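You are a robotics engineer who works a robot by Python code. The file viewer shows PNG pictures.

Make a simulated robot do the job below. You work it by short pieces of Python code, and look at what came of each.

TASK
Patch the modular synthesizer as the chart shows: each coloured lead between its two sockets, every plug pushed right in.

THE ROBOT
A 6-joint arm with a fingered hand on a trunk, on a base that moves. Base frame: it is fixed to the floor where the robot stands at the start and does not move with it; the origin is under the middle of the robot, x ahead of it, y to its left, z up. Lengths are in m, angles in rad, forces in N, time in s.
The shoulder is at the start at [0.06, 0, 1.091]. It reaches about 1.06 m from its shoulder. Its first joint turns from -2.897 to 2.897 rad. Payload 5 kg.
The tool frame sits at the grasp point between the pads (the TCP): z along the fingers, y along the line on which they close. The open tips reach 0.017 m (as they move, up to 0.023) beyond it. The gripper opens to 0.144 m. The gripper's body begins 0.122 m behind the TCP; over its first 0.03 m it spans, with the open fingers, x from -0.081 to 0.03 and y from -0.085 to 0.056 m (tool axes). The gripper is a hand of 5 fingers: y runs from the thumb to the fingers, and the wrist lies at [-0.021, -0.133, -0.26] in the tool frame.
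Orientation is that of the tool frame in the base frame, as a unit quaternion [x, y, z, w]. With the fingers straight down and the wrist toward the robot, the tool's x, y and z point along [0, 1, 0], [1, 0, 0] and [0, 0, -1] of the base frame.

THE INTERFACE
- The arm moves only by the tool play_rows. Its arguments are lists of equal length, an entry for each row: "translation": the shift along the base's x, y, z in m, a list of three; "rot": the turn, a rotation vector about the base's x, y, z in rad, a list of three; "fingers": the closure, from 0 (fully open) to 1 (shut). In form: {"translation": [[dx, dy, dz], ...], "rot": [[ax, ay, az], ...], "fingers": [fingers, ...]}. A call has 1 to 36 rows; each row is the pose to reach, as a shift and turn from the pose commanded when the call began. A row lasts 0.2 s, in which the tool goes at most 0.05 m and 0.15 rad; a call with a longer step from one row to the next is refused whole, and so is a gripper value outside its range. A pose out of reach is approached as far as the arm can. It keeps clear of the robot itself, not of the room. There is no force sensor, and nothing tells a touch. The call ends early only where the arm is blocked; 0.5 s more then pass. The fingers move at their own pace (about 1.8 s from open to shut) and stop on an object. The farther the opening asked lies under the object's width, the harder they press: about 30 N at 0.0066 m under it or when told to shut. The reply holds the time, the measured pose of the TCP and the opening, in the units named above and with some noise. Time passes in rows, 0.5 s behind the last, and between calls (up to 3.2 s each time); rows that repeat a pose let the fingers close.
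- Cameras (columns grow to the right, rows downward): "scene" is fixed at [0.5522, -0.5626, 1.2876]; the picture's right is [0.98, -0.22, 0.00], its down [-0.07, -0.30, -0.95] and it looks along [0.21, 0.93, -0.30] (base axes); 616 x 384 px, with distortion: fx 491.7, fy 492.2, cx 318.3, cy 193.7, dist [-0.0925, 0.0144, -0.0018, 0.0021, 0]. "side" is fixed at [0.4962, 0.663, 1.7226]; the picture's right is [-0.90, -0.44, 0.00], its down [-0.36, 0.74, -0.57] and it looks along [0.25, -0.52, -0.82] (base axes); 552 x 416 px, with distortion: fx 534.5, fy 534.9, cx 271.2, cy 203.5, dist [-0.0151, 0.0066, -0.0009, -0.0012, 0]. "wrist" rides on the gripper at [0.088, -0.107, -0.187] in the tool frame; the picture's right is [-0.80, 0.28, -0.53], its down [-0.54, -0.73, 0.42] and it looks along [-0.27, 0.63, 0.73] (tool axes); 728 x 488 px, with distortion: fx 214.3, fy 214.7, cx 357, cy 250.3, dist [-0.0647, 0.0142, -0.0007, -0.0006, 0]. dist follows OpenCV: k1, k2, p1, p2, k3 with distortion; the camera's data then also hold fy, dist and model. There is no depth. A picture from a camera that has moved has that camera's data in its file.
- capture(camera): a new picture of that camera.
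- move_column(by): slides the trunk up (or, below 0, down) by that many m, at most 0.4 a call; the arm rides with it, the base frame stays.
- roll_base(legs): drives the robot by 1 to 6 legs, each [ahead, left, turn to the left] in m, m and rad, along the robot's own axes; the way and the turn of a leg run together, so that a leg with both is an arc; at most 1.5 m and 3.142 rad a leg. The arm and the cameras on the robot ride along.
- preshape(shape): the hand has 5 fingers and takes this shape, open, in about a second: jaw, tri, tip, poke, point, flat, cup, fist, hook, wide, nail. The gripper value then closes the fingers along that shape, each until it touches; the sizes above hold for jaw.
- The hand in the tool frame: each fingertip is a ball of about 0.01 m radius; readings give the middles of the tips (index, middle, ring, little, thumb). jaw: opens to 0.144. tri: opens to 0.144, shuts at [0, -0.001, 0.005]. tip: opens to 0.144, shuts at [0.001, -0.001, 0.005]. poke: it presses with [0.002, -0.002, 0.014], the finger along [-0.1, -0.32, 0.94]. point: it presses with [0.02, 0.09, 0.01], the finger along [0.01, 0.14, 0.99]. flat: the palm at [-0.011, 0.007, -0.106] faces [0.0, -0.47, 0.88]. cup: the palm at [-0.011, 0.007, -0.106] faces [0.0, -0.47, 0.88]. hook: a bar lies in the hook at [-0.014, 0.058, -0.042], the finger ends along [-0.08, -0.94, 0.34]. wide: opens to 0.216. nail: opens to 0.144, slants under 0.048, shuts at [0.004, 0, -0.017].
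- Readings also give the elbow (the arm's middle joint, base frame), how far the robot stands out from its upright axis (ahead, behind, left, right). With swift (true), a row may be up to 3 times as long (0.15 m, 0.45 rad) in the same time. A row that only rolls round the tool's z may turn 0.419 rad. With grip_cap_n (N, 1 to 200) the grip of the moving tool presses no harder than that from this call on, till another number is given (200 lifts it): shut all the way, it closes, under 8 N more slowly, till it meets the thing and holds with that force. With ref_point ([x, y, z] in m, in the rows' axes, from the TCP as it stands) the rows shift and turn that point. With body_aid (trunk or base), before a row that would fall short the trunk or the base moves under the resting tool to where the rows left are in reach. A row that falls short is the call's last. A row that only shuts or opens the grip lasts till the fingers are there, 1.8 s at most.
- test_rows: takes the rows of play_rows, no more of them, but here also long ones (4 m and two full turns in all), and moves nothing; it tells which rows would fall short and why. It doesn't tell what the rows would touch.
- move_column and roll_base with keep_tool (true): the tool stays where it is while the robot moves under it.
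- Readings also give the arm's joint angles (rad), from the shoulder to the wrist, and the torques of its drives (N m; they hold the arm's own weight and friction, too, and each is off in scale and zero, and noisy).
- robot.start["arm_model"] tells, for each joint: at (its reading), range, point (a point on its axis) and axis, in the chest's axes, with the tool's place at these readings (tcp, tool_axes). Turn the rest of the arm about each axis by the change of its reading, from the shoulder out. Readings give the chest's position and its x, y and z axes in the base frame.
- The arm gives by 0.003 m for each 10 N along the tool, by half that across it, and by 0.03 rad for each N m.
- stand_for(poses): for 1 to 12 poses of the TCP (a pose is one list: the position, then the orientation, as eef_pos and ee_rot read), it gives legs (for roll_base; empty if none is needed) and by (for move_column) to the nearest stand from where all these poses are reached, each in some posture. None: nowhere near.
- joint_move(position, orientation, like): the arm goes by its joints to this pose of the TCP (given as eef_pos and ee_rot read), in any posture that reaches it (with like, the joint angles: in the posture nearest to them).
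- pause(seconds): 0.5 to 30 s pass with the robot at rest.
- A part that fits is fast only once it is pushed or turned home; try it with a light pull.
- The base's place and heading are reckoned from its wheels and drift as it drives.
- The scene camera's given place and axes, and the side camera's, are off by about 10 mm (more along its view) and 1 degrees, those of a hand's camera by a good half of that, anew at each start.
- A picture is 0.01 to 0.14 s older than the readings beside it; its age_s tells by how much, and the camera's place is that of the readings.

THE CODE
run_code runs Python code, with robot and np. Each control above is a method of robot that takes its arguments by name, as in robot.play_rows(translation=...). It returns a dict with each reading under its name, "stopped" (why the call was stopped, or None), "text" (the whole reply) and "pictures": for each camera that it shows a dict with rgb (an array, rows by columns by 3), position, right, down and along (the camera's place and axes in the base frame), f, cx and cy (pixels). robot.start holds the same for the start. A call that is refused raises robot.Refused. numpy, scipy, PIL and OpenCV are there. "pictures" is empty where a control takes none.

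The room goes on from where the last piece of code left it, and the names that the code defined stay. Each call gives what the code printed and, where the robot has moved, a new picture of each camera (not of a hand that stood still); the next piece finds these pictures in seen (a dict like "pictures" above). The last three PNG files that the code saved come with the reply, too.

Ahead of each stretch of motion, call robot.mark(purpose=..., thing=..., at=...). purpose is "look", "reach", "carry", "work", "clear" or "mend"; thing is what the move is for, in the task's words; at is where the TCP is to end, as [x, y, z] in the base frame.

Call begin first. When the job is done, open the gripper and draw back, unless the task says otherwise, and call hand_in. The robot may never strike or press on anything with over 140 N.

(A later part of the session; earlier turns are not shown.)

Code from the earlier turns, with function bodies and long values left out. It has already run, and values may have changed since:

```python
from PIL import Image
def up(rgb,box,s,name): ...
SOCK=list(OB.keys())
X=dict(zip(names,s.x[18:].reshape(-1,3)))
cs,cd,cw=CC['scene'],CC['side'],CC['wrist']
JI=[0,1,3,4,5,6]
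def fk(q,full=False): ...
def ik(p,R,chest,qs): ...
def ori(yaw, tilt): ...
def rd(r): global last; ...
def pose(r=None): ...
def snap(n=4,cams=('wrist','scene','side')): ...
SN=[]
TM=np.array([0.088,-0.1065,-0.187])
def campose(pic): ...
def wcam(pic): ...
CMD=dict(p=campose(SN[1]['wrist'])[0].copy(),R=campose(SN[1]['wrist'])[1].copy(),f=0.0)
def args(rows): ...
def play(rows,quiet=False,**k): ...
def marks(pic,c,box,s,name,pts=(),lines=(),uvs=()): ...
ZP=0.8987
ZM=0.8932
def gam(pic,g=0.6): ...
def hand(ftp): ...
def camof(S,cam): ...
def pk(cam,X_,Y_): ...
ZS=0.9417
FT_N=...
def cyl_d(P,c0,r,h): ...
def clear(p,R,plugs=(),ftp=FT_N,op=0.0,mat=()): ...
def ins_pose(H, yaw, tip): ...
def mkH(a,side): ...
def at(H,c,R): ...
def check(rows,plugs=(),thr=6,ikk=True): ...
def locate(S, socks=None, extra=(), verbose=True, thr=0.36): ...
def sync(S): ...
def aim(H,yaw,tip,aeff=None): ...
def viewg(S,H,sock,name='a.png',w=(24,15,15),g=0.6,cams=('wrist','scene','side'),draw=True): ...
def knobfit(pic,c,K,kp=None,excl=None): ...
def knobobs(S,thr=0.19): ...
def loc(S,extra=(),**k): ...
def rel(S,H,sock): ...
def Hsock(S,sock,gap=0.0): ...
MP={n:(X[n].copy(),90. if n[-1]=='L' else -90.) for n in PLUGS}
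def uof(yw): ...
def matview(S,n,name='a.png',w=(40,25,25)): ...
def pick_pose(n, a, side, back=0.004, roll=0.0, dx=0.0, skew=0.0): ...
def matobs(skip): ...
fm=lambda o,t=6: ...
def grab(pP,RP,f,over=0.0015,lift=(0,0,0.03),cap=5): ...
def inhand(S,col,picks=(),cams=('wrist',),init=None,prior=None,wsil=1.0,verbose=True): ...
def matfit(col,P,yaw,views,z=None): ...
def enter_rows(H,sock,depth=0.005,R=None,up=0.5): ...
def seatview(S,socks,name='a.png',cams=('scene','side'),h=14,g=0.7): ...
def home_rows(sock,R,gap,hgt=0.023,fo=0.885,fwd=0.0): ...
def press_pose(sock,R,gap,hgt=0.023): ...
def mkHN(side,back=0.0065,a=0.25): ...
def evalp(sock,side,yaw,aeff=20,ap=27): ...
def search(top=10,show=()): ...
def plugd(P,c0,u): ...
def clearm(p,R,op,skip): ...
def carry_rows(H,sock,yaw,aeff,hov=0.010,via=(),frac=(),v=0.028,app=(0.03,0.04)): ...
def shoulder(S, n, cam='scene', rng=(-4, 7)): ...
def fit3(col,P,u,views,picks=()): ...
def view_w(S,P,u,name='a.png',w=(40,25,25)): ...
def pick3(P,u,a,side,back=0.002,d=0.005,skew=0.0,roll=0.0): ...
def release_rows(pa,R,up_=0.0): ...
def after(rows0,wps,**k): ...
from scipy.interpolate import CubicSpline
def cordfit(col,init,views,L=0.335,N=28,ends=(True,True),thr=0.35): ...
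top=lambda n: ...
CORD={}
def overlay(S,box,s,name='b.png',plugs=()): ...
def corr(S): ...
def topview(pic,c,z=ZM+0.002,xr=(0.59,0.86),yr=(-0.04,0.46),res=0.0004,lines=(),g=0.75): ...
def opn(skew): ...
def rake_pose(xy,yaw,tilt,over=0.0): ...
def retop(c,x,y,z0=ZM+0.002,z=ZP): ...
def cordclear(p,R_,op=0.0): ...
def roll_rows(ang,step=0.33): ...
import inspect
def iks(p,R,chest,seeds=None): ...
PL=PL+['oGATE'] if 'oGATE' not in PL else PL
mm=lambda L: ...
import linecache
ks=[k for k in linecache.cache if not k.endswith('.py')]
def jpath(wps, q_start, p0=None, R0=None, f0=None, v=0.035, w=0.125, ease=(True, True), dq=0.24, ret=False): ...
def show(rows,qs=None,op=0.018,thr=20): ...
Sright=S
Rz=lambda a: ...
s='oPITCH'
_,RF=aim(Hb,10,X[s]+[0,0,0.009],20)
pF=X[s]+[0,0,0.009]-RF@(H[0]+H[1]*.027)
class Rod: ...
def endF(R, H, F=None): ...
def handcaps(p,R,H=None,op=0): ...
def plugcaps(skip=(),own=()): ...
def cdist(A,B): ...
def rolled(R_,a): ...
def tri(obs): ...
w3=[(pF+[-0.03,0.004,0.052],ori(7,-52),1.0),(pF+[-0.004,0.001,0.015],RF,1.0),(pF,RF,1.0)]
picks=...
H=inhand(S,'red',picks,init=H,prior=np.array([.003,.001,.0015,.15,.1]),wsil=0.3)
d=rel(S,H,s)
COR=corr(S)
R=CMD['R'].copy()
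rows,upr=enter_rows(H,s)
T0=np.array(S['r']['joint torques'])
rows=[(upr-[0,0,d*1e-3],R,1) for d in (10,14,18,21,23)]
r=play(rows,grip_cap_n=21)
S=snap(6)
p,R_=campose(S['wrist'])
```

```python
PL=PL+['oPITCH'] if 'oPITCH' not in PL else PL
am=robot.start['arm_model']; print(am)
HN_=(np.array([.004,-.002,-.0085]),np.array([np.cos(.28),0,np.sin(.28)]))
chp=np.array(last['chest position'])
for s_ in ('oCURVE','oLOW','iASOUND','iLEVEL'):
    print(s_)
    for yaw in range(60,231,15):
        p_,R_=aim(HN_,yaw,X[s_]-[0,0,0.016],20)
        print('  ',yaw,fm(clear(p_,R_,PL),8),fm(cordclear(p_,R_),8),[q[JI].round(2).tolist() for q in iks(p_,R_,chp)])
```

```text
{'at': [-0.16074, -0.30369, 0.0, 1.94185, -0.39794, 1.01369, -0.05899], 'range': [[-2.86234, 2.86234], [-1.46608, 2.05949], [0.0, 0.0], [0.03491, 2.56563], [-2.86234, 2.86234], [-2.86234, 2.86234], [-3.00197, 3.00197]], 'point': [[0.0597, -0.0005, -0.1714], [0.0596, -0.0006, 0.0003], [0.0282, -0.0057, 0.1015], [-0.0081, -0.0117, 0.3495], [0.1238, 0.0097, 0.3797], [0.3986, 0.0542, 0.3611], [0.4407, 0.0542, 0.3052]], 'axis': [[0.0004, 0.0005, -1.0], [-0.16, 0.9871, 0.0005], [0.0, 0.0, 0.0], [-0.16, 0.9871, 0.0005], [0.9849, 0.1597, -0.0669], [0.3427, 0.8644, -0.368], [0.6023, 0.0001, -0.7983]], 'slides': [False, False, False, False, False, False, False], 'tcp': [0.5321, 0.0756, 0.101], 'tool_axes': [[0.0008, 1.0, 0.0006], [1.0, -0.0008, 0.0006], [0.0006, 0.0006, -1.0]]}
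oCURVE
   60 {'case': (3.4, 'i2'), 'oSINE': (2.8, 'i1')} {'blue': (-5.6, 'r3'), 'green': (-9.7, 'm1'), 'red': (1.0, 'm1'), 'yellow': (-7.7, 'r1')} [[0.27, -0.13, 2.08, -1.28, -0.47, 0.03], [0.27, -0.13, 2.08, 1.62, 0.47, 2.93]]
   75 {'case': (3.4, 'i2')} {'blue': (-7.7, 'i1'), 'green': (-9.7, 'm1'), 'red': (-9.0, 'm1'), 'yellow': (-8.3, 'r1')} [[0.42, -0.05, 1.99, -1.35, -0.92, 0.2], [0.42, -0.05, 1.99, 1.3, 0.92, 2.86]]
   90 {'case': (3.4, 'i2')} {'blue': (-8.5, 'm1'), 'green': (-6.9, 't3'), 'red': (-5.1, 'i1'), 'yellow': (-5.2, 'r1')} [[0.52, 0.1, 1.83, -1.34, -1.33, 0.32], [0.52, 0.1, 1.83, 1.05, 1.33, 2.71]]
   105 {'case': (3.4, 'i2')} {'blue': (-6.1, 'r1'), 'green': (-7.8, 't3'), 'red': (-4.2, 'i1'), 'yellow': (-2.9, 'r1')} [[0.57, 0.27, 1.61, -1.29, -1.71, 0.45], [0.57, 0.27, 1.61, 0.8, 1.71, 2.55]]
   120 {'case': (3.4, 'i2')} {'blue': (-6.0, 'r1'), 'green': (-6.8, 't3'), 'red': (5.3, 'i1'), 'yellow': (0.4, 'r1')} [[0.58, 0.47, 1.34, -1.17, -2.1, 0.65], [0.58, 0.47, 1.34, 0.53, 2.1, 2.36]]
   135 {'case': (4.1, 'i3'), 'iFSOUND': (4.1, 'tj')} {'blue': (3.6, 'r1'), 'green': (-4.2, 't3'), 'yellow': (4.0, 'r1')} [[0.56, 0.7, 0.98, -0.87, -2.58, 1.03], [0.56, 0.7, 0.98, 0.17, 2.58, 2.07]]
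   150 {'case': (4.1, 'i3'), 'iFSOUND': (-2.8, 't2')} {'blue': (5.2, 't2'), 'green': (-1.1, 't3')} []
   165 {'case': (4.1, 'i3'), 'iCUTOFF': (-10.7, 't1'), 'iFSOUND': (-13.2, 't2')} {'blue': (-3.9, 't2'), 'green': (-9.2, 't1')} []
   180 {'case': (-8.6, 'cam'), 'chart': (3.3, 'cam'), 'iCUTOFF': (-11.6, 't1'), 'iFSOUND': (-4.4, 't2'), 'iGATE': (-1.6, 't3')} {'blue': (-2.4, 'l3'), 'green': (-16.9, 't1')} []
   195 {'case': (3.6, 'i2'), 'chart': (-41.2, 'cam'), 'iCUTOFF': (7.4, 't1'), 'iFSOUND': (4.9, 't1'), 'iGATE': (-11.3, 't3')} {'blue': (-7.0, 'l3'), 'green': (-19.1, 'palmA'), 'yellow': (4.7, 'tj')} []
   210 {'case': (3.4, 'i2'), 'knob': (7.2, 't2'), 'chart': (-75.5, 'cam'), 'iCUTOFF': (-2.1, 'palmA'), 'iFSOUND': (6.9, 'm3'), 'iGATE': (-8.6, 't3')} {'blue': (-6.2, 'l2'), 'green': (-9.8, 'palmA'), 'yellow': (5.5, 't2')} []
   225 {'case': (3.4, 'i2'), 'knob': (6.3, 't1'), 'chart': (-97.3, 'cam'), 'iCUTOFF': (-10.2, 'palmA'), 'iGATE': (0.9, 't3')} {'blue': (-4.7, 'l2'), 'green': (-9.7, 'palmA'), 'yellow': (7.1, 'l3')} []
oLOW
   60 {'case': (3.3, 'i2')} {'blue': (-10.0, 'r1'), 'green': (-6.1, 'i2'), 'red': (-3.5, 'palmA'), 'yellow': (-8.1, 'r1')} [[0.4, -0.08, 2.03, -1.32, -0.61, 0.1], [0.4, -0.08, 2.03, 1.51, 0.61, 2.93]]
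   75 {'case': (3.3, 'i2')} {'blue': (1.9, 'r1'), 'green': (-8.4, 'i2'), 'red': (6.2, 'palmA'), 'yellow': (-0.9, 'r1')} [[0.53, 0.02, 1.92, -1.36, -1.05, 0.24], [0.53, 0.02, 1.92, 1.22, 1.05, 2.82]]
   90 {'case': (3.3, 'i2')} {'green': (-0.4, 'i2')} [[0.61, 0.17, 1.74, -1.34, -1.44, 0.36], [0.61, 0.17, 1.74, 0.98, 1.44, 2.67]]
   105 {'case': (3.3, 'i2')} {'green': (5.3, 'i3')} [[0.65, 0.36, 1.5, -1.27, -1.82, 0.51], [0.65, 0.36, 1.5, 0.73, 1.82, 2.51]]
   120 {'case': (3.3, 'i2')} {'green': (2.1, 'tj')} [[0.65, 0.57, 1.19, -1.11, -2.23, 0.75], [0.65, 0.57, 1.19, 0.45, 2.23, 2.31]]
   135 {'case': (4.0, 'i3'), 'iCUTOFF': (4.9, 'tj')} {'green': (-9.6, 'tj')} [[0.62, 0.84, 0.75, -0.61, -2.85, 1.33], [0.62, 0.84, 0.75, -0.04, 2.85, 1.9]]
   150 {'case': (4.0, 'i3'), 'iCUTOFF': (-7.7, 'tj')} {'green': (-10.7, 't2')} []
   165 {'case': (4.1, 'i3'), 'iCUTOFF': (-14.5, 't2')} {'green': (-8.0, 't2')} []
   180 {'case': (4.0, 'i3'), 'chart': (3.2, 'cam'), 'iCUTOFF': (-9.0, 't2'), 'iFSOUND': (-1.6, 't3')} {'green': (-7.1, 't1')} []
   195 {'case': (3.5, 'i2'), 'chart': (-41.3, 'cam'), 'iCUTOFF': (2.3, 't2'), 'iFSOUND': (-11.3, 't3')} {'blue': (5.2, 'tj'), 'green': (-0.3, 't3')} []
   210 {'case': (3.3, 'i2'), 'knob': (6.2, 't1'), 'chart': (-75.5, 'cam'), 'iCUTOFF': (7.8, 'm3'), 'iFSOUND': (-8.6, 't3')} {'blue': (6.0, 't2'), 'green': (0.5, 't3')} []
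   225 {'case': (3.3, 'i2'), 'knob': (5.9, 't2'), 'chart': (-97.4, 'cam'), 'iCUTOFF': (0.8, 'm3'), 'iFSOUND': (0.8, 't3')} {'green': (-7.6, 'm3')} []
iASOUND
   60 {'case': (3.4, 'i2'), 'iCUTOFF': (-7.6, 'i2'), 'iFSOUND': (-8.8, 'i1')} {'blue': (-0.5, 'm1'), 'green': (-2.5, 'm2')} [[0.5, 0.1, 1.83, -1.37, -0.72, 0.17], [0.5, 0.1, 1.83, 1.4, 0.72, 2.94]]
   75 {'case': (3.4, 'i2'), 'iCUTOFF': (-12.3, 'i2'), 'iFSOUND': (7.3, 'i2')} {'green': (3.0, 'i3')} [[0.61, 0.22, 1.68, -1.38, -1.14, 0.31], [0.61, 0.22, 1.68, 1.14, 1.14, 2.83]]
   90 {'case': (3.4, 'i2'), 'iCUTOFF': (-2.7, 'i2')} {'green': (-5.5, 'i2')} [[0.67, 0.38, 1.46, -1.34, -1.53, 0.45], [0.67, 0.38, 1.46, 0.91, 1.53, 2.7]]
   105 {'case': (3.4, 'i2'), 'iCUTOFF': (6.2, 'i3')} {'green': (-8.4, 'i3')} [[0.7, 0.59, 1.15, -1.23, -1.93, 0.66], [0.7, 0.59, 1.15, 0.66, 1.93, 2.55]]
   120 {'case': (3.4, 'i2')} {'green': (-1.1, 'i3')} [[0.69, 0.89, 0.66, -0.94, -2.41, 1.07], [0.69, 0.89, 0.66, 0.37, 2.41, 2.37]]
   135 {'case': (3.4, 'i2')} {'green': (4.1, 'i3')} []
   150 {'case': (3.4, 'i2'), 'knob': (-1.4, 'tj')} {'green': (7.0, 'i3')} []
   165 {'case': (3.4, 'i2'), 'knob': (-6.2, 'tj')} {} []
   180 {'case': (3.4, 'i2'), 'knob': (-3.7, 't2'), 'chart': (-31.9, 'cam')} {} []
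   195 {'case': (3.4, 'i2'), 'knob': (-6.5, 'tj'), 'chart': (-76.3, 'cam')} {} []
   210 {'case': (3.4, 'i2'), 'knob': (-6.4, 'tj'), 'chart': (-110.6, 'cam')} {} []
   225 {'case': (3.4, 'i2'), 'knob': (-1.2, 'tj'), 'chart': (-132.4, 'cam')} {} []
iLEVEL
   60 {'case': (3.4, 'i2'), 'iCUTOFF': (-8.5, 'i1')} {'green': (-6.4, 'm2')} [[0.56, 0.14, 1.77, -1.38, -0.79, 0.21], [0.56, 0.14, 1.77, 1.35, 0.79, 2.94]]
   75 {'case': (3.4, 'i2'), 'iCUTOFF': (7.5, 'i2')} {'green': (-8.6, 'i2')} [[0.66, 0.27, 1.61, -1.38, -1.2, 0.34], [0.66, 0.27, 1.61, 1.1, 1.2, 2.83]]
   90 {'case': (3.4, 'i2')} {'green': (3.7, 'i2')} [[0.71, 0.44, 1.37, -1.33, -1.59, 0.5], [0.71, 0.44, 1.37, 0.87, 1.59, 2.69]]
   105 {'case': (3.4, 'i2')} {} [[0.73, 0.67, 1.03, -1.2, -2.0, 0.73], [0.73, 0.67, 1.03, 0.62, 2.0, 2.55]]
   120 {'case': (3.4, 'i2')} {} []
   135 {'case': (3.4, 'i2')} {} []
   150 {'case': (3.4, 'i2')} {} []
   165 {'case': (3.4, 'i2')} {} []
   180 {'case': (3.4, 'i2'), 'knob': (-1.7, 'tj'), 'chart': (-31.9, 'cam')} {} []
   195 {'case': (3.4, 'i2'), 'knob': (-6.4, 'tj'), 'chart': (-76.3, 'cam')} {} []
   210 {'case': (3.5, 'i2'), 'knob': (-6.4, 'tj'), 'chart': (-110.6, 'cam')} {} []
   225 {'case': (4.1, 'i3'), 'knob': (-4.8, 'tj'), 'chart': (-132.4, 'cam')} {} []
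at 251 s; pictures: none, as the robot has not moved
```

```python
def pk_pose(xy,hy,a=15):
    MP['tmp']=(np.array([*xy,ZP]),hy+90); o=pick_pose('tmp',a,1); del MP['tmp']; return o
T=[('pR',*pk_pose((0.664,0.018),200),[0.2,0.3,0,1.4,-1.45,2.4,1.7]),('oR',*pk_pose((0.75,0.04),212),[0.2,0.3,0,1.4,-1.45,2.4,1.7])]
for s_,yaw in (('iLEVEL',108),('iASOUND',120),('oLOW',102),('oCURVE',132)): T.append((s_,*aim(HN_,yaw,X[s_]+[0,0,0.01],20),[0.65,0.4,0,1.4,0.6,2.0,2.5]))
for dx in (0,0.05):
  for dy in (0,-0.1,-0.2):
    for dz in (-0.08,0,0.08,0.16):
        o=[]
        for n,p_,R_,q_ in T:
            q,e=ik(p_+([0,0,0.025] if len(n)==2 else 0),R_,chp+[dx,dy,dz],q_); o.append('%s %.2f/%.2f%s'%(n,q[5],q[3],'!' if e>1e-4 else ''))
        print(dx,dy,dz,' '.join(o))
for n,p_,R_,q_ in T:
    for q in iks(p_,R_,chp): print(n,q[JI].round(2),(fk(q,True)[2][3:]+chp).round(3).tolist())
for hy in (0,20,40,60):
    for q in iks(*pk_pose((0.72,0.24),hy),chp): print(hy,q[JI].round(2))
```

```text
0 0 -0.08 pR 2.86/1.18! oR 2.82/0.93 iLEVEL 2.23/0.50 iASOUND 2.50/0.21! oLOW 1.84/1.32 oCURVE 2.66/0.72
0 0 0 pR 2.43/1.41 oR 2.39/1.20 iLEVEL 2.12/0.87 iASOUND 2.46/0.54 oLOW 1.77/1.50 oCURVE 2.51/1.00
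0 0 0.08 pR 2.15/1.58 oR 2.12/1.38 iLEVEL 2.04/1.05 iASOUND 2.33/0.82 oLOW 1.71/1.63 oCURVE 2.38/1.16
0 0 0.16 pR 1.92/1.69 oR 1.91/1.51 iLEVEL 1.96/1.15 iASOUND 2.24/0.94 oLOW 1.66/1.71 oCURVE 2.27/1.25
0 -0.1 -0.08 pR 2.86/1.34! oR 2.86/1.08! iLEVEL 1.97/1.03 iASOUND 2.26/0.78 oLOW 1.61/1.53 oCURVE 2.32/1.05
0 -0.1 0 pR 2.61/1.46 oR 2.57/1.23 iLEVEL 1.89/1.24 iASOUND 2.16/1.04 oLOW 1.55/1.70 oCURVE 2.22/1.25
0 -0.1 0.08 pR 2.27/1.63 oR 2.25/1.41 iLEVEL 1.83/1.37 iASOUND 2.07/1.20 oLOW 1.51/1.82 oCURVE 2.12/1.39
0 -0.1 0.16 pR 2.02/1.75 oR 2.01/1.54 iLEVEL 1.77/1.46 iASOUND 2.00/1.29 oLOW 1.48/1.90 oCURVE 2.04/1.48
0 -0.2 -0.08 pR 2.86/1.42! oR 2.86/1.16! iLEVEL 1.75/1.28 iASOUND 2.00/1.09 oLOW 1.37/1.65 oCURVE 2.05/1.22
0 -0.2 0 pR 2.85/1.45 oR 2.84/1.18 iLEVEL 1.68/1.46 iASOUND 1.92/1.29 oLOW 1.32/1.82 oCURVE 1.97/1.41
0 -0.2 0.08 pR 2.41/1.61 oR 2.41/1.37 iLEVEL 1.63/1.59 iASOUND 1.86/1.43 oLOW 1.29/1.94 oCURVE 1.89/1.54
0 -0.2 0.16 pR 2.12/1.73 oR 2.14/1.49 iLEVEL 1.58/1.67 iASOUND 1.79/1.51 oLOW 1.28/2.03 oCURVE 1.83/1.62
0.05 0 -0.08 pR 2.71/1.37 oR 2.62/1.18 iLEVEL 2.25/0.86 iASOUND 2.61/0.57 oLOW 1.90/1.48 oCURVE 2.69/1.01
0.05 0 0 pR 2.35/1.58 oR 2.29/1.41 iLEVEL 2.16/1.10 iASOUND 2.47/0.90 oLOW 1.83/1.65 oCURVE 2.54/1.23
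0.05 0 0.08 pR 2.08/1.75 oR 2.04/1.58 iLEVEL 2.07/1.25 iASOUND 2.35/1.08 oLOW 1.76/1.77 oCURVE 2.40/1.37
0.05 0 0.16 pR 1.85/1.86 oR 1.83/1.70 iLEVEL 1.99/1.34 iASOUND 2.24/1.18 oLOW 1.71/1.85 oCURVE 2.27/1.45
0.05 -0.1 -0.08 pR 2.86/1.48! oR 2.86/1.24! iLEVEL 2.02/1.23 iASOUND 2.29/1.05 oLOW 1.67/1.67 oCURVE 2.34/1.27
0.05 -0.1 0 pR 2.54/1.64 oR 2.47/1.44 iLEVEL 1.94/1.42 iASOUND 2.19/1.26 oLOW 1.61/1.84 oCURVE 2.24/1.45
0.05 -0.1 0.08 pR 2.22/1.80 oR 2.18/1.61 iLEVEL 1.87/1.55 iASOUND 2.10/1.40 oLOW 1.56/1.96 oCURVE 2.14/1.58
0.05 -0.1 0.16 pR 1.96/1.92 oR 1.94/1.73 iLEVEL 1.80/1.63 iASOUND 2.02/1.48 oLOW 1.52/2.05 oCURVE 2.04/1.66
0.05 -0.2 -0.08 pR 2.86/1.56! oR 2.86/1.32! iLEVEL 1.79/1.46 iASOUND 2.03/1.30 oLOW 1.41/1.79 oCURVE 2.06/1.42
0.05 -0.2 0 pR 2.77/1.62 oR 2.70/1.40 iLEVEL 1.72/1.63 iASOUND 1.95/1.48 oLOW 1.36/1.96 oCURVE 1.98/1.59
0.05 -0.2 0.08 pR 2.36/1.78 oR 2.33/1.57 iLEVEL 1.66/1.75 iASOUND 1.88/1.61 oLOW 1.33/2.09 oCURVE 1.90/1.72
0.05 -0.2 0.16 pR 2.07/1.90 oR 2.07/1.69 iLEVEL 1.62/1.83 iASOUND 1.81/1.69 oLOW 1.32/2.18 oCURVE 1.83/1.80
pR [ 0.24  0.25  1.46 -1.42  2.34  1.74] [[0.49, 0.215, 1.173], [0.758, 0.149, 1.133], [0.723, 0.121, 1.079]]
pR [ 0.24  0.25  1.46 -2.83 -2.34  0.33] [[0.49, 0.215, 1.173], [0.758, 0.149, 1.133], [0.723, 0.121, 1.079]]
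oR [ 0.15  0.4   1.26 -1.44  2.3   1.63] [[0.54, 0.23, 1.158], [0.815, 0.188, 1.133], [0.786, 0.153, 1.079]]
iLEVEL [ 0.73  0.73  0.87 -1.13 -2.12  0.88] [[0.53, 0.012, 1.095], [0.737, -0.175, 1.088], [0.774, -0.119, 1.069]]
iLEVEL [0.73 0.73 0.87 0.56 2.12 2.56] [[0.53, 0.012, 1.095], [0.737, -0.175, 1.088], [0.774, -0.119, 1.069]]
iASOUND [ 0.69  0.92  0.54 -0.87 -2.46  1.19] [[0.568, 0.003, 1.058], [0.781, -0.174, 1.088], [0.806, -0.111, 1.069]]
iASOUND [0.69 0.92 0.54 0.36 2.46 2.43] [[0.568, 0.003, 1.058], [0.781, -0.174, 1.088], [0.806, -0.111, 1.069]]
oLOW [ 0.64  0.3   1.5  -1.28 -1.77  0.55] [[0.46, 0.11, 1.154], [0.677, -0.053, 1.088], [0.72, -0.001, 1.069]]
oLOW [0.64 0.31 1.5  0.76 1.77 2.59] [[0.46, 0.11, 1.154], [0.677, -0.053, 1.088], [0.72, -0.001, 1.069]]
oCURVE [ 0.56  0.65  1.   -0.91 -2.51  1.02] [[0.556, 0.076, 1.109], [0.791, -0.073, 1.088], [0.802, -0.006, 1.069]]
oCURVE [0.56 0.65 1.   0.25 2.51 2.18] [[0.556, 0.076, 1.109], [0.791, -0.073, 1.088], [0.802, -0.006, 1.069]]
0 [ 0.35 -0.21  1.98  0.27  1.03 -0.79]
0 [ 0.35 -0.21  1.98 -2.32 -1.03  2.91]
20 [ 0.41 -0.07  1.84  0.31  1.31 -1.27]
20 [ 0.41 -0.07  1.84 -2.1  -1.31  2.61]
40 [ 0.41  0.09  1.66  0.22  1.61 -1.65]
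40 [ 0.41  0.09  1.67 -1.96 -1.61  2.45]
60 [ 0.38  0.24  1.48  0.06  1.92 -2.01]
60 [ 0.38  0.24  1.48 -1.85 -1.92  2.37]
at 251 s; pictures: none, as the robot has not moved
```

```python
V=[(S['scene'],cs),(S['side'],cd)]
CORD['red']=cordfit('red',[top('iPITCH')]+list(mm([[905,313,55],[885,313,62],[855,320,60],[820,333,56],[790,348,66],[785,365,92],[810,382,108],[845,396,95],[866,402,65]]))+[top('oPITCH')],V,L=0.325)
CORD['yellow']=cordfit('yellow',CORD['yellow'],V,L=0.325); CORD['blue']=cordfit('blue',CORD['blue'],V,L=0.325)
Sright['wrist']; CORD['green']=cordfit('green',CORD['green'],V+[(Sright['wrist'],wcam(Sright['wrist']))],L=0.32)
for k,v in CORD.items(): print(k,((v[::2]-[0,0,ZS])*1e3).round(0).tolist())
a=marks(dict(rgb=gam(S['scene'],0.8)),cs,(320,160,490,320),5,None,lines=list(CORD.values())); b=marks(dict(rgb=gam(S['side'],0.8)),cd,(100,95,290,295),4,None,lines=list(CORD.values()))
Image.fromarray(np.concatenate([a,b],1)).save('b.png')
FT0=np.array(FT_N); FT0[0]=[0.0051,0.0075,-0.0147]; FT0[4]=[0.0031,-0.0101,-0.0181]
for yaw in (88,94,100):
    for tilt in (-45,-50,-55):
        p_,R_=rake_pose((0.8285,0.196),yaw,tilt,0.001)
        print(yaw,tilt,p_.round(4),fm(clear(p_,R_,PL,ftp=FT0),10),fm(cordclear(p_,R_),15),'cam',round((p_+R_@TM)[2]-ZM,3),(p_+R_@FT0[0]).round(4),(p_+R_@FT0[4]).round(4),ik(p_,R_,chp+[0,0,.06],[0.5,0,0,1.8,-1.4,-1.3,0.8])[0][JI].round(2))
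for dz in (0,0.06,0.1):
  for xy in ((0.664,0.018),(0.75,0.05),(0.74,0.22),(0.68,0.35)):
    ok=[]
    for hy in range(0,230,8):
        p_,R_=pk_pose(xy,hy); good=True
        for hz in (0,0.028):
            q,e=min((ik(p_+[0,0,hz],R_,chp+[0,0,dz],[0.3,0.2,0,1.5,-1.9,-2.2,q7]) for q7 in (0.7,2.3)),key=lambda o:o[1])
            good&=e<1e-4 and q[5]<0 and q[5]>-2.8 and q[4]>-2.8 and q[6]<2.95
        if good: ok.append(hy)
    print(dz,xy,ok)
```

```text
red len 0.322
yellow len 0.328
blue len 0.317
green len 0.314
blue [[911.0, 122.0, 35.0], [906.0, 124.0, 59.0], [893.0, 132.0, 77.0], [876.0, 146.0, 84.0], [860.0, 164.0, 83.0], [848.0, 183.0, 79.0], [835.0, 201.0, 69.0], [827.0, 217.0, 53.0], [824.0, 233.0, 37.0], [827.0, 252.0, 24.0], [833.0, 273.0, 15.0], [845.0, 293.0, 12.0], [861.0, 309.0, 15.0], [871.0, 327.0, 26.0]]
green [[911.0, 90.0, 35.0], [914.0, 86.0, 57.0], [917.0, 67.0, 63.0], [912.0, 57.0, 46.0], [902.0, 66.0, 27.0], [893.0, 83.0, 14.0], [885.0, 103.0, 6.0], [878.0, 126.0, 3.0], [874.0, 149.0, 4.0], [873.0, 172.0, 4.0], [877.0, 195.0, 1.0], [883.0, 217.0, 1.0], [881.0, 240.0, 8.0], [874.0, 258.0, 24.0]]
red [[910.0, 316.0, 35.0], [902.0, 316.0, 56.0], [881.0, 322.0, 61.0], [861.0, 332.0, 54.0], [843.0, 345.0, 44.0], [825.0, 358.0, 36.0], [806.0, 372.0, 32.0], [789.0, 388.0, 38.0], [784.0, 403.0, 54.0], [797.0, 410.0, 72.0], [818.0, 409.0, 83.0], [842.0, 405.0, 83.0], [861.0, 401.0, 70.0], [869.0, 401.0, 48.0]]
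yellow [[911.0, 176.0, 35.0], [910.0, 174.0, 59.0], [897.0, 170.0, 80.0], [876.0, 167.0, 90.0], [854.0, 173.0, 84.0], [837.0, 190.0, 78.0], [830.0, 213.0, 80.0], [832.0, 237.0, 82.0], [837.0, 260.0, 82.0], [845.0, 283.0, 81.0], [851.0, 307.0, 78.0], [858.0, 329.0, 73.0], [866.0, 350.0, 64.0], [870.0, 366.0, 47.0]]
88 -45 [0.8431 0.1959 0.8935] {'mat': (-1.9, 'i3'), 'case': (3.2, 'i3')} {'blue': (-6.7, 'r1'), 'yellow': (5.6, 'palmB')} cam 0.07 [0.8293 0.2039 0.9003] [0.8277 0.1863 0.9042] [ 0.45  0.15  1.84 -1.7  -1.26  0.7 ]
88 -50 [0.8438 0.1959 0.8945] {'mat': (-2.2, 'i3'), 'case': (2.9, 'i3')} {'blue': (-7.9, 'l1'), 'yellow': (14.1, 'l1')} cam 0.054 [0.8296 0.2039 0.9   ] [0.8276 0.1863 0.9037] [ 0.46  0.12  1.91 -1.61 -1.22  0.55]
88 -55 [0.8445 0.1958 0.8954] {'mat': (-2.6, 'i3'), 'case': (2.7, 'i3')} {'blue': (-7.3, 'l1')} cam 0.037 [0.8298 0.2039 0.8996] [0.8275 0.1863 0.9032] [ 0.48  0.11  1.97 -1.52 -1.21  0.39]
94 -45 [0.843  0.1974 0.8935] {'mat': (-1.9, 'i3'), 'case': (2.5, 't3')} {'blue': (-7.4, 'l1'), 'yellow': (7.9, 'palmB')} cam 0.07 [0.8285 0.2039 0.9003] [0.8288 0.1863 0.9042] [ 0.47  0.2   1.78 -1.68 -1.39  0.7 ]
94 -50 [0.8438 0.1975 0.8945] {'mat': (-2.2, 'i3'), 'case': (2.7, 't3')} {'blue': (-8.8, 'l1')} cam 0.054 [0.8287 0.2039 0.9   ] [0.8286 0.1863 0.9037] [ 0.48  0.18  1.84 -1.61 -1.36  0.56]
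94 -55 [0.8444 0.1975 0.8954] {'mat': (-2.6, 'i3'), 'case': (2.8, 't3')} {'blue': (-5.2, 'l1')} cam 0.037 [0.8289 0.204  0.8996] [0.8285 0.1863 0.9032] [ 0.5   0.16  1.91 -1.52 -1.34  0.42]
100 -45 [0.8428 0.1989 0.8935] {'mat': (-1.9, 'i3'), 'case': (1.3, 'tj')} {'blue': (-7.5, 'l1'), 'yellow': (9.9, 'palmB')} cam 0.07 [0.8277 0.2039 0.9003] [0.8298 0.1864 0.9042] [ 0.48  0.26  1.71 -1.67 -1.51  0.71]
100 -50 [0.8435 0.1991 0.8945] {'mat': (-2.2, 'i3'), 'case': (1.6, 't3')} {'blue': (-7.8, 'l1')} cam 0.054 [0.8279 0.2039 0.9   ] [0.8297 0.1864 0.9037] [ 0.5   0.24  1.77 -1.6  -1.49  0.57]
100 -55 [0.8442 0.1992 0.8954] {'mat': (-2.6, 'i3'), 'case': (1.7, 't3')} {'blue': (-4.5, 'l1')} cam 0.037 [0.8281 0.204  0.8996] [0.8296 0.1863 0.9032] [ 0.51  0.22  1.83 -1.52 -1.48  0.44]
0 (0.664, 0.018) [0, 8, 16, 24, 32, 40, 48, 56, 64, 192]
0 (0.75, 0.05) [0, 8, 16, 24, 32, 40, 48, 56, 64, 200]
0 (0.74, 0.22) [0, 8, 16, 24, 32, 40, 48, 56, 64, 72, 80, 88, 216]
0 (0.68, 0.35) [16, 24, 32, 40, 48, 56, 64, 72, 80, 88, 96, 104, 112, 224]
0.06 (0.664, 0.018) [0, 8, 16, 24, 32, 40, 48, 56, 64, 72, 80, 176, 184]
0.06 (0.75, 0.05) [0, 8, 16, 24, 32, 40, 48, 56, 64, 72, 192, 200]
0.06 (0.74, 0.22) [0, 8, 16, 24, 32, 40, 48, 56, 64, 72, 80, 88, 96, 104, 200, 208]
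0.06 (0.68, 0.35) [8, 16, 24, 32, 40, 48, 56, 64, 72, 80, 88, 96, 104, 112, 120, 128, 136, 200, 208, 216, 224]
0.1 (0.664, 0.018) [0, 8, 16, 24, 32, 40, 48, 56, 64, 72, 80, 88, 96, 160, 168, 176, 184]
0.1 (0.75, 0.05) [0, 8, 16, 24, 32, 40, 48, 56, 64, 72, 80, 184, 192]
0.1 (0.74, 0.22) [0, 8, 16, 24, 32, 40, 48, 56, 64, 72, 80, 88, 96, 104, 112, 120, 184, 192, 200, 208]
0.1 (0.68, 0.35) [8, 16, 24, 32, 40, 48, 56, 64, 72, 80, 88, 96, 104, 112, 120, 128, 136, 144, 152, 160, 168, 176, 184, 192, 200, 208, 216, 224]
at 251 s; pictures: b.png
```

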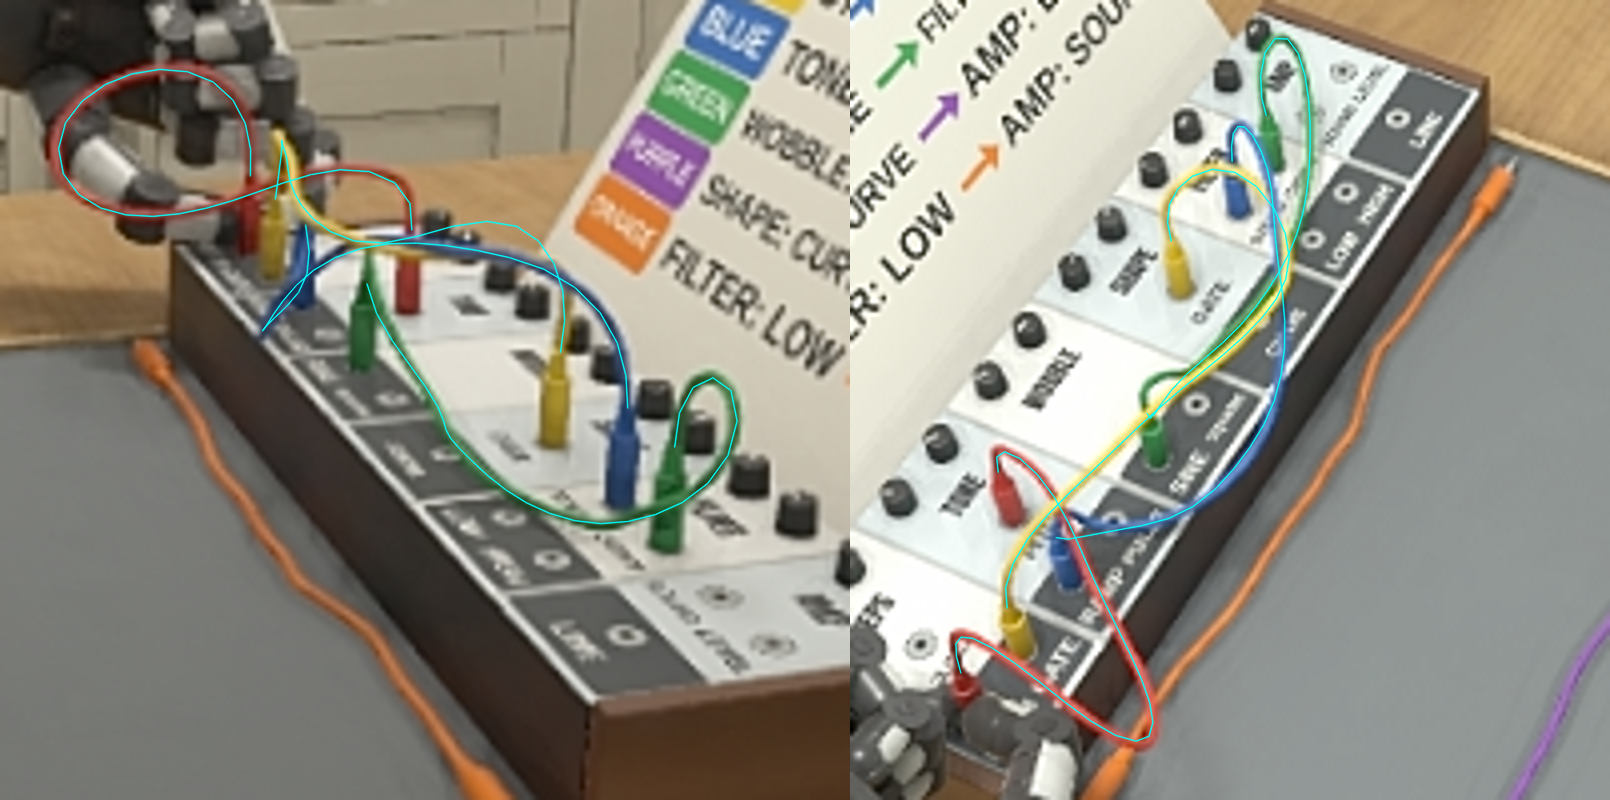

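```python
CORD['green']=mm([[911,90,35],[914,86,57],[917,67,63],[912,57,46],[902,66,27],[893,83,14],[885,103,6],[878,126,3],[872,149,6],[867,172,15],[862,192,28],[858,212,39],[860,234,44],[868,254,44],[870,262,35]])
g=CORD['green']; d_=np.r_[0,np.cumsum(np.linalg.norm(np.diff(g,axis=0),axis=1))]; CORD['green']=CubicSpline(d_,g)(np.linspace(0,d_[-1],28))
chq=chp+[0,0,0.08]
for y in (0.2,0.22,0.24,0.27):
  for yaw in (-90,-97):
    for tilt in (22,30):
        p_,R_=rake_pose((0.8285,y),yaw,tilt,0.001)
        print(y,yaw,tilt,p_.round(4),fm(clear(p_,R_,PL,ftp=FT0),12),fm(cordclear(p_,R_),25),(p_+R_@FT0[0]).round(4),(p_+R_@FT0[4]).round(4),ik(p_,R_,chq,[0,0.1,0,1.5,-1.4,1.9,1.2])[0][JI].round(2))
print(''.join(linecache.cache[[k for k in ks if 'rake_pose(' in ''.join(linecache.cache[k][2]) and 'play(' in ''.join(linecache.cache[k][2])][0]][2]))
i0=62; a=topview(SN[62]['side'],cd); b=topview(SN[63]['side'],cd); c_=topview(SN[64]['scene'],cs); Image.fromarray(np.concatenate([topview(SN[61]['side'],cd),topview(SN[63]['scene'],cs),c_],0)).resize((833,1300)).save('a.png')
```

```text
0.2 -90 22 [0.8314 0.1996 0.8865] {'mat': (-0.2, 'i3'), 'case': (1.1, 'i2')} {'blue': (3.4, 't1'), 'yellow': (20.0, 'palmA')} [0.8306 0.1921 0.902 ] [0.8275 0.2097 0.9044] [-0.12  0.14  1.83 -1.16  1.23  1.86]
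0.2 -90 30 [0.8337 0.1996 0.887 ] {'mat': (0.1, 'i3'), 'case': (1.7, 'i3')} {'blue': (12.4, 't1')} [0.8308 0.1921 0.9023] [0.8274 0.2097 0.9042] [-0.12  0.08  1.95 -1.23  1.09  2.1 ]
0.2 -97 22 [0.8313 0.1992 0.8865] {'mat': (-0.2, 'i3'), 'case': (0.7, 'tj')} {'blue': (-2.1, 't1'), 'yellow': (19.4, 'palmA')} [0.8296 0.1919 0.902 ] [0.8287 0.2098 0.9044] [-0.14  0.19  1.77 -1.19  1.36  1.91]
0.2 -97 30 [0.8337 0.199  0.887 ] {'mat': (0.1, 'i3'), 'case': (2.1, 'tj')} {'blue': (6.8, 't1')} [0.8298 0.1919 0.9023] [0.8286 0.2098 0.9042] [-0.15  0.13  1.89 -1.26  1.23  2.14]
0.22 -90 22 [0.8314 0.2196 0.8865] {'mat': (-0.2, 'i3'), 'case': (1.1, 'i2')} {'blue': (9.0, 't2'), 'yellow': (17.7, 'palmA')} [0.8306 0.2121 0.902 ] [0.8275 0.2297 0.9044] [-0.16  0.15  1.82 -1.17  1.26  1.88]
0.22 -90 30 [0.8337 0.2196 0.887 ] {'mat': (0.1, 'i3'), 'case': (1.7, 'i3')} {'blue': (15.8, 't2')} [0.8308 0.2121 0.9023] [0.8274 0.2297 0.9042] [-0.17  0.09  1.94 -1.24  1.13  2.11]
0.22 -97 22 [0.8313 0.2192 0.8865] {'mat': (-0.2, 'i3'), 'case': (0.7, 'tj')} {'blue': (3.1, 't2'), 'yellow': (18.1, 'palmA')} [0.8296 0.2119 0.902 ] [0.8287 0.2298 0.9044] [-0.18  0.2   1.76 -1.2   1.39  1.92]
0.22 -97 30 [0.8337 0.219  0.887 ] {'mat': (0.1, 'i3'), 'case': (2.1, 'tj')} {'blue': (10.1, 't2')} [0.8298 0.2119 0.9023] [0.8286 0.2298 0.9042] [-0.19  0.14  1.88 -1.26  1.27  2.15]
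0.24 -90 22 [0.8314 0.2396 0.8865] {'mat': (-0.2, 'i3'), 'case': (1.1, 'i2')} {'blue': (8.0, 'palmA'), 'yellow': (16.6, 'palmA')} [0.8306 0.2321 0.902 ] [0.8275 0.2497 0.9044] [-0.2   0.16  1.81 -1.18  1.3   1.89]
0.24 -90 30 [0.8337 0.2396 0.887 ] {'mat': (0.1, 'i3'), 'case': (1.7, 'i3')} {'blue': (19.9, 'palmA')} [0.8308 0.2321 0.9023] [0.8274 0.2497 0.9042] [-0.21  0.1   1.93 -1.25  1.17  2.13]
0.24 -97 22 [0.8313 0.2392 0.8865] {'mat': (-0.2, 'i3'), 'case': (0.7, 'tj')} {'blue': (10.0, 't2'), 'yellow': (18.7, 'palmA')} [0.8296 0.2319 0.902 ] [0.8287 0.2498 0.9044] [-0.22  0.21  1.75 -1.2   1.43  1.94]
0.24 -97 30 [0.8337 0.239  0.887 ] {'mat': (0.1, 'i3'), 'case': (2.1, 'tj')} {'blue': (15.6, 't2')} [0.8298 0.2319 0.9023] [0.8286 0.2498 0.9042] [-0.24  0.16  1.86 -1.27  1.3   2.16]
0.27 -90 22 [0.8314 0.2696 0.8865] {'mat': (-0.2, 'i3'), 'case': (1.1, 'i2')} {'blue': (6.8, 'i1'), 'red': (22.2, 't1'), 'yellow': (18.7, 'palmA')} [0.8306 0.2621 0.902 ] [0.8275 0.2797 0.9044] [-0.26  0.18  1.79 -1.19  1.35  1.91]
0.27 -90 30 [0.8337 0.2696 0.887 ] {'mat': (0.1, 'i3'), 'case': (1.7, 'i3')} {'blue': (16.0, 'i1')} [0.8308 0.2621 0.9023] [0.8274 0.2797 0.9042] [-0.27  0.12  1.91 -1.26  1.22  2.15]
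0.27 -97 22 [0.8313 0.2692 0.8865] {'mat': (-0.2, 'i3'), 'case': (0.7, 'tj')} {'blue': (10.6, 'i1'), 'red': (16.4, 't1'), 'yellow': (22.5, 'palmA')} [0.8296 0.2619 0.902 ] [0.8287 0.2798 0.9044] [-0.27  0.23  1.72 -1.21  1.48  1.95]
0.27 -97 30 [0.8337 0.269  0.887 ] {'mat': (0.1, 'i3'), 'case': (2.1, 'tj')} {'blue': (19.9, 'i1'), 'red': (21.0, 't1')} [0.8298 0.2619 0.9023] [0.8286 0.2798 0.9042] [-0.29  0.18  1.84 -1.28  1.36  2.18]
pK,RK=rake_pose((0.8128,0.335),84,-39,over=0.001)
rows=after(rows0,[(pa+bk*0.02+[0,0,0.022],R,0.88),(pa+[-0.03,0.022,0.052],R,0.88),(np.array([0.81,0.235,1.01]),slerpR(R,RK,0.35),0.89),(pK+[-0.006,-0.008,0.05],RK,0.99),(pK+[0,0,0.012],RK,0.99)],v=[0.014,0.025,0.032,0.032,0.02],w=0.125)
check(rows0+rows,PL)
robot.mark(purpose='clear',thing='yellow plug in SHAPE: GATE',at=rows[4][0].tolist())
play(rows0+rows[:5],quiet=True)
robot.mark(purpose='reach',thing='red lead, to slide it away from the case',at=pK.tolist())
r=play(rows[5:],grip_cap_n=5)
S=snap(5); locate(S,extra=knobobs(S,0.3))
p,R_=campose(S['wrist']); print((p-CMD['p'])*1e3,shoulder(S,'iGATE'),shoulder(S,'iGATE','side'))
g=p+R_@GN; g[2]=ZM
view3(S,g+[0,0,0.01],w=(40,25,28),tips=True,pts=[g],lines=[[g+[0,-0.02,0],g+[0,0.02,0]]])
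at 251 s; pictures: a.png
```

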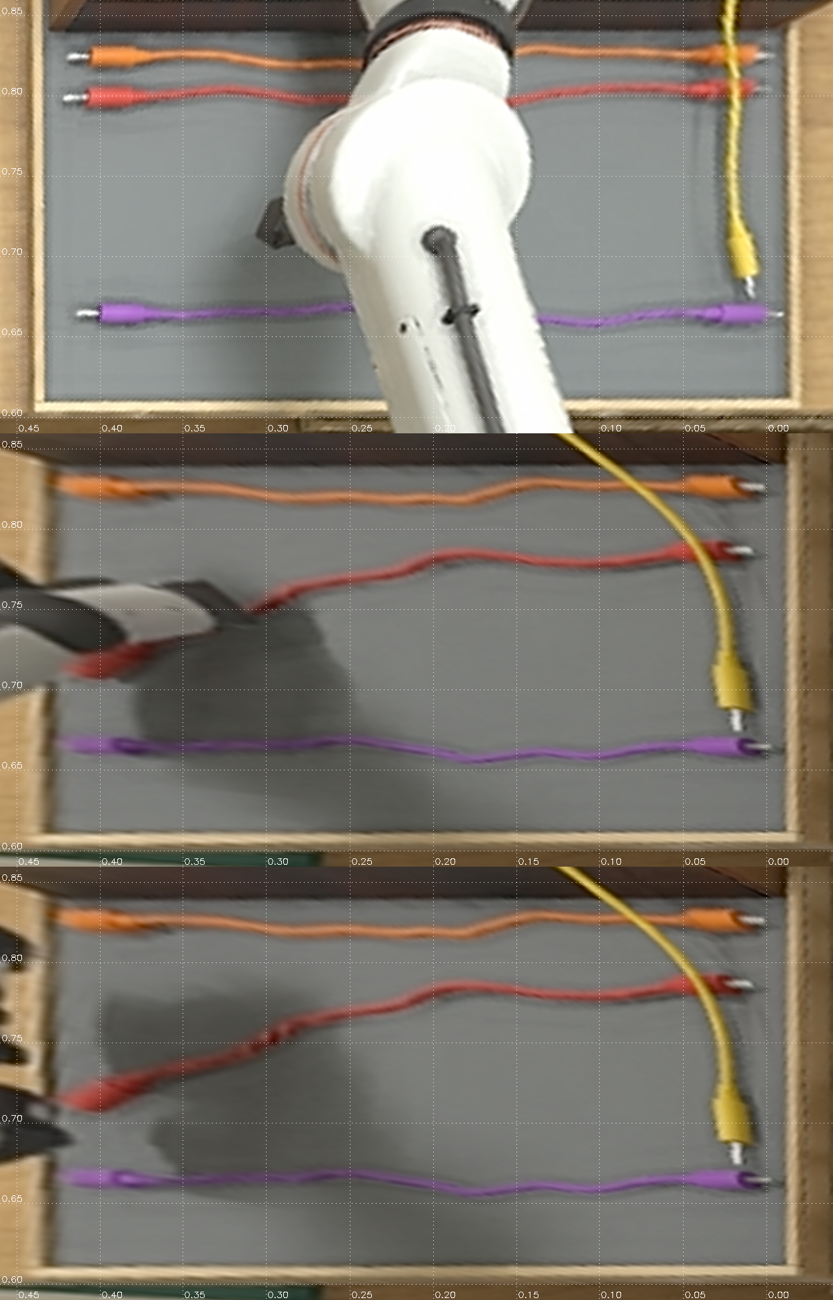

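```python
pa=0.5*(campose(S['wrist'])[0]+S['p'])+COR; R=CMD['R'].copy(); bk=-R[:,2]
rows0=release_rows(pa,R)
rows=after(rows0,[(pa+bk*0.02+[0,0,0.014],R,0.88),(pa+bk*0.052+[0,0,0.016],R,0.88)],v=[0.012,0.016],ease=False)
for p_,R_,f_ in rows0+rows: print(p_.round(3),fm(cordclear(p_,R_,0.016),20))
print([fm(cordclear(rows[-1][0]+[0,0,z],R,0.016),30) for z in(0.02,0.04,0.06,0.08)])
robot.mark(purpose='clear',thing='red plug in STEPS: PITCH',at=(rows[-1][0]+[0,0,0.08]).tolist())
r=play(rows0+rows)
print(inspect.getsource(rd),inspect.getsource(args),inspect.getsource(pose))
z0=last['chest position'][2]
r=rd(robot.move_column(by=0.08)); print(r['chest position'],r['eef_pos'],r['stopped'])
S=snap(6); locate(S,socks=[n for n in SOCK if n not in PL],extra=knobobs(S,0.3))
print([(n,shoulder(S,n),shoulder(S,n,'side')) for n in ('oPITCH','oGATE','oRAMP')])
seatview(S,['oPITCH','oGATE','oRAMP','iPITCH'],'a.png')
```

```text
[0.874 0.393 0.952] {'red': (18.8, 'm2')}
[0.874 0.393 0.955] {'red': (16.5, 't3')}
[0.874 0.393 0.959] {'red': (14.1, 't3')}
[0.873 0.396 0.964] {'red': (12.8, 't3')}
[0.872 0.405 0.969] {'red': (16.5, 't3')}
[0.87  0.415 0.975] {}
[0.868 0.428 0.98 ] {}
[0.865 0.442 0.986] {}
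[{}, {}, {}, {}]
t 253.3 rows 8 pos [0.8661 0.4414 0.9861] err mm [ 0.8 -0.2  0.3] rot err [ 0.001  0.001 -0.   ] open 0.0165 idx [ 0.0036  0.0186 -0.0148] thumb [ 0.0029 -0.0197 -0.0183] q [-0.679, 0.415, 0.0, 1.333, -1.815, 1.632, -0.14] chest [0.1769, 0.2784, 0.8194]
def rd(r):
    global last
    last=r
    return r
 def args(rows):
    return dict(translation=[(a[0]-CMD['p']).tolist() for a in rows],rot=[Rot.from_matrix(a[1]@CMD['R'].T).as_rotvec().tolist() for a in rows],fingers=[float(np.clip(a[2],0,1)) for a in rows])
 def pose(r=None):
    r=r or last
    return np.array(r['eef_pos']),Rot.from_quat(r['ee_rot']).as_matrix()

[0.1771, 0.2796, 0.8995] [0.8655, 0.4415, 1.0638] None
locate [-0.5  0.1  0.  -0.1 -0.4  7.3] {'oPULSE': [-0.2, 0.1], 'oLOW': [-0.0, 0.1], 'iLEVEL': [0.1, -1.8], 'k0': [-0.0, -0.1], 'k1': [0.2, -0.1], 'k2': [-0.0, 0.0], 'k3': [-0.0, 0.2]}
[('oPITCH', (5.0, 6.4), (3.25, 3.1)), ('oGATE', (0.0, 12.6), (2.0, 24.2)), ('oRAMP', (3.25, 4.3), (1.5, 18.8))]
at 255 s; pictures: scene, wrist, side, a.png
```

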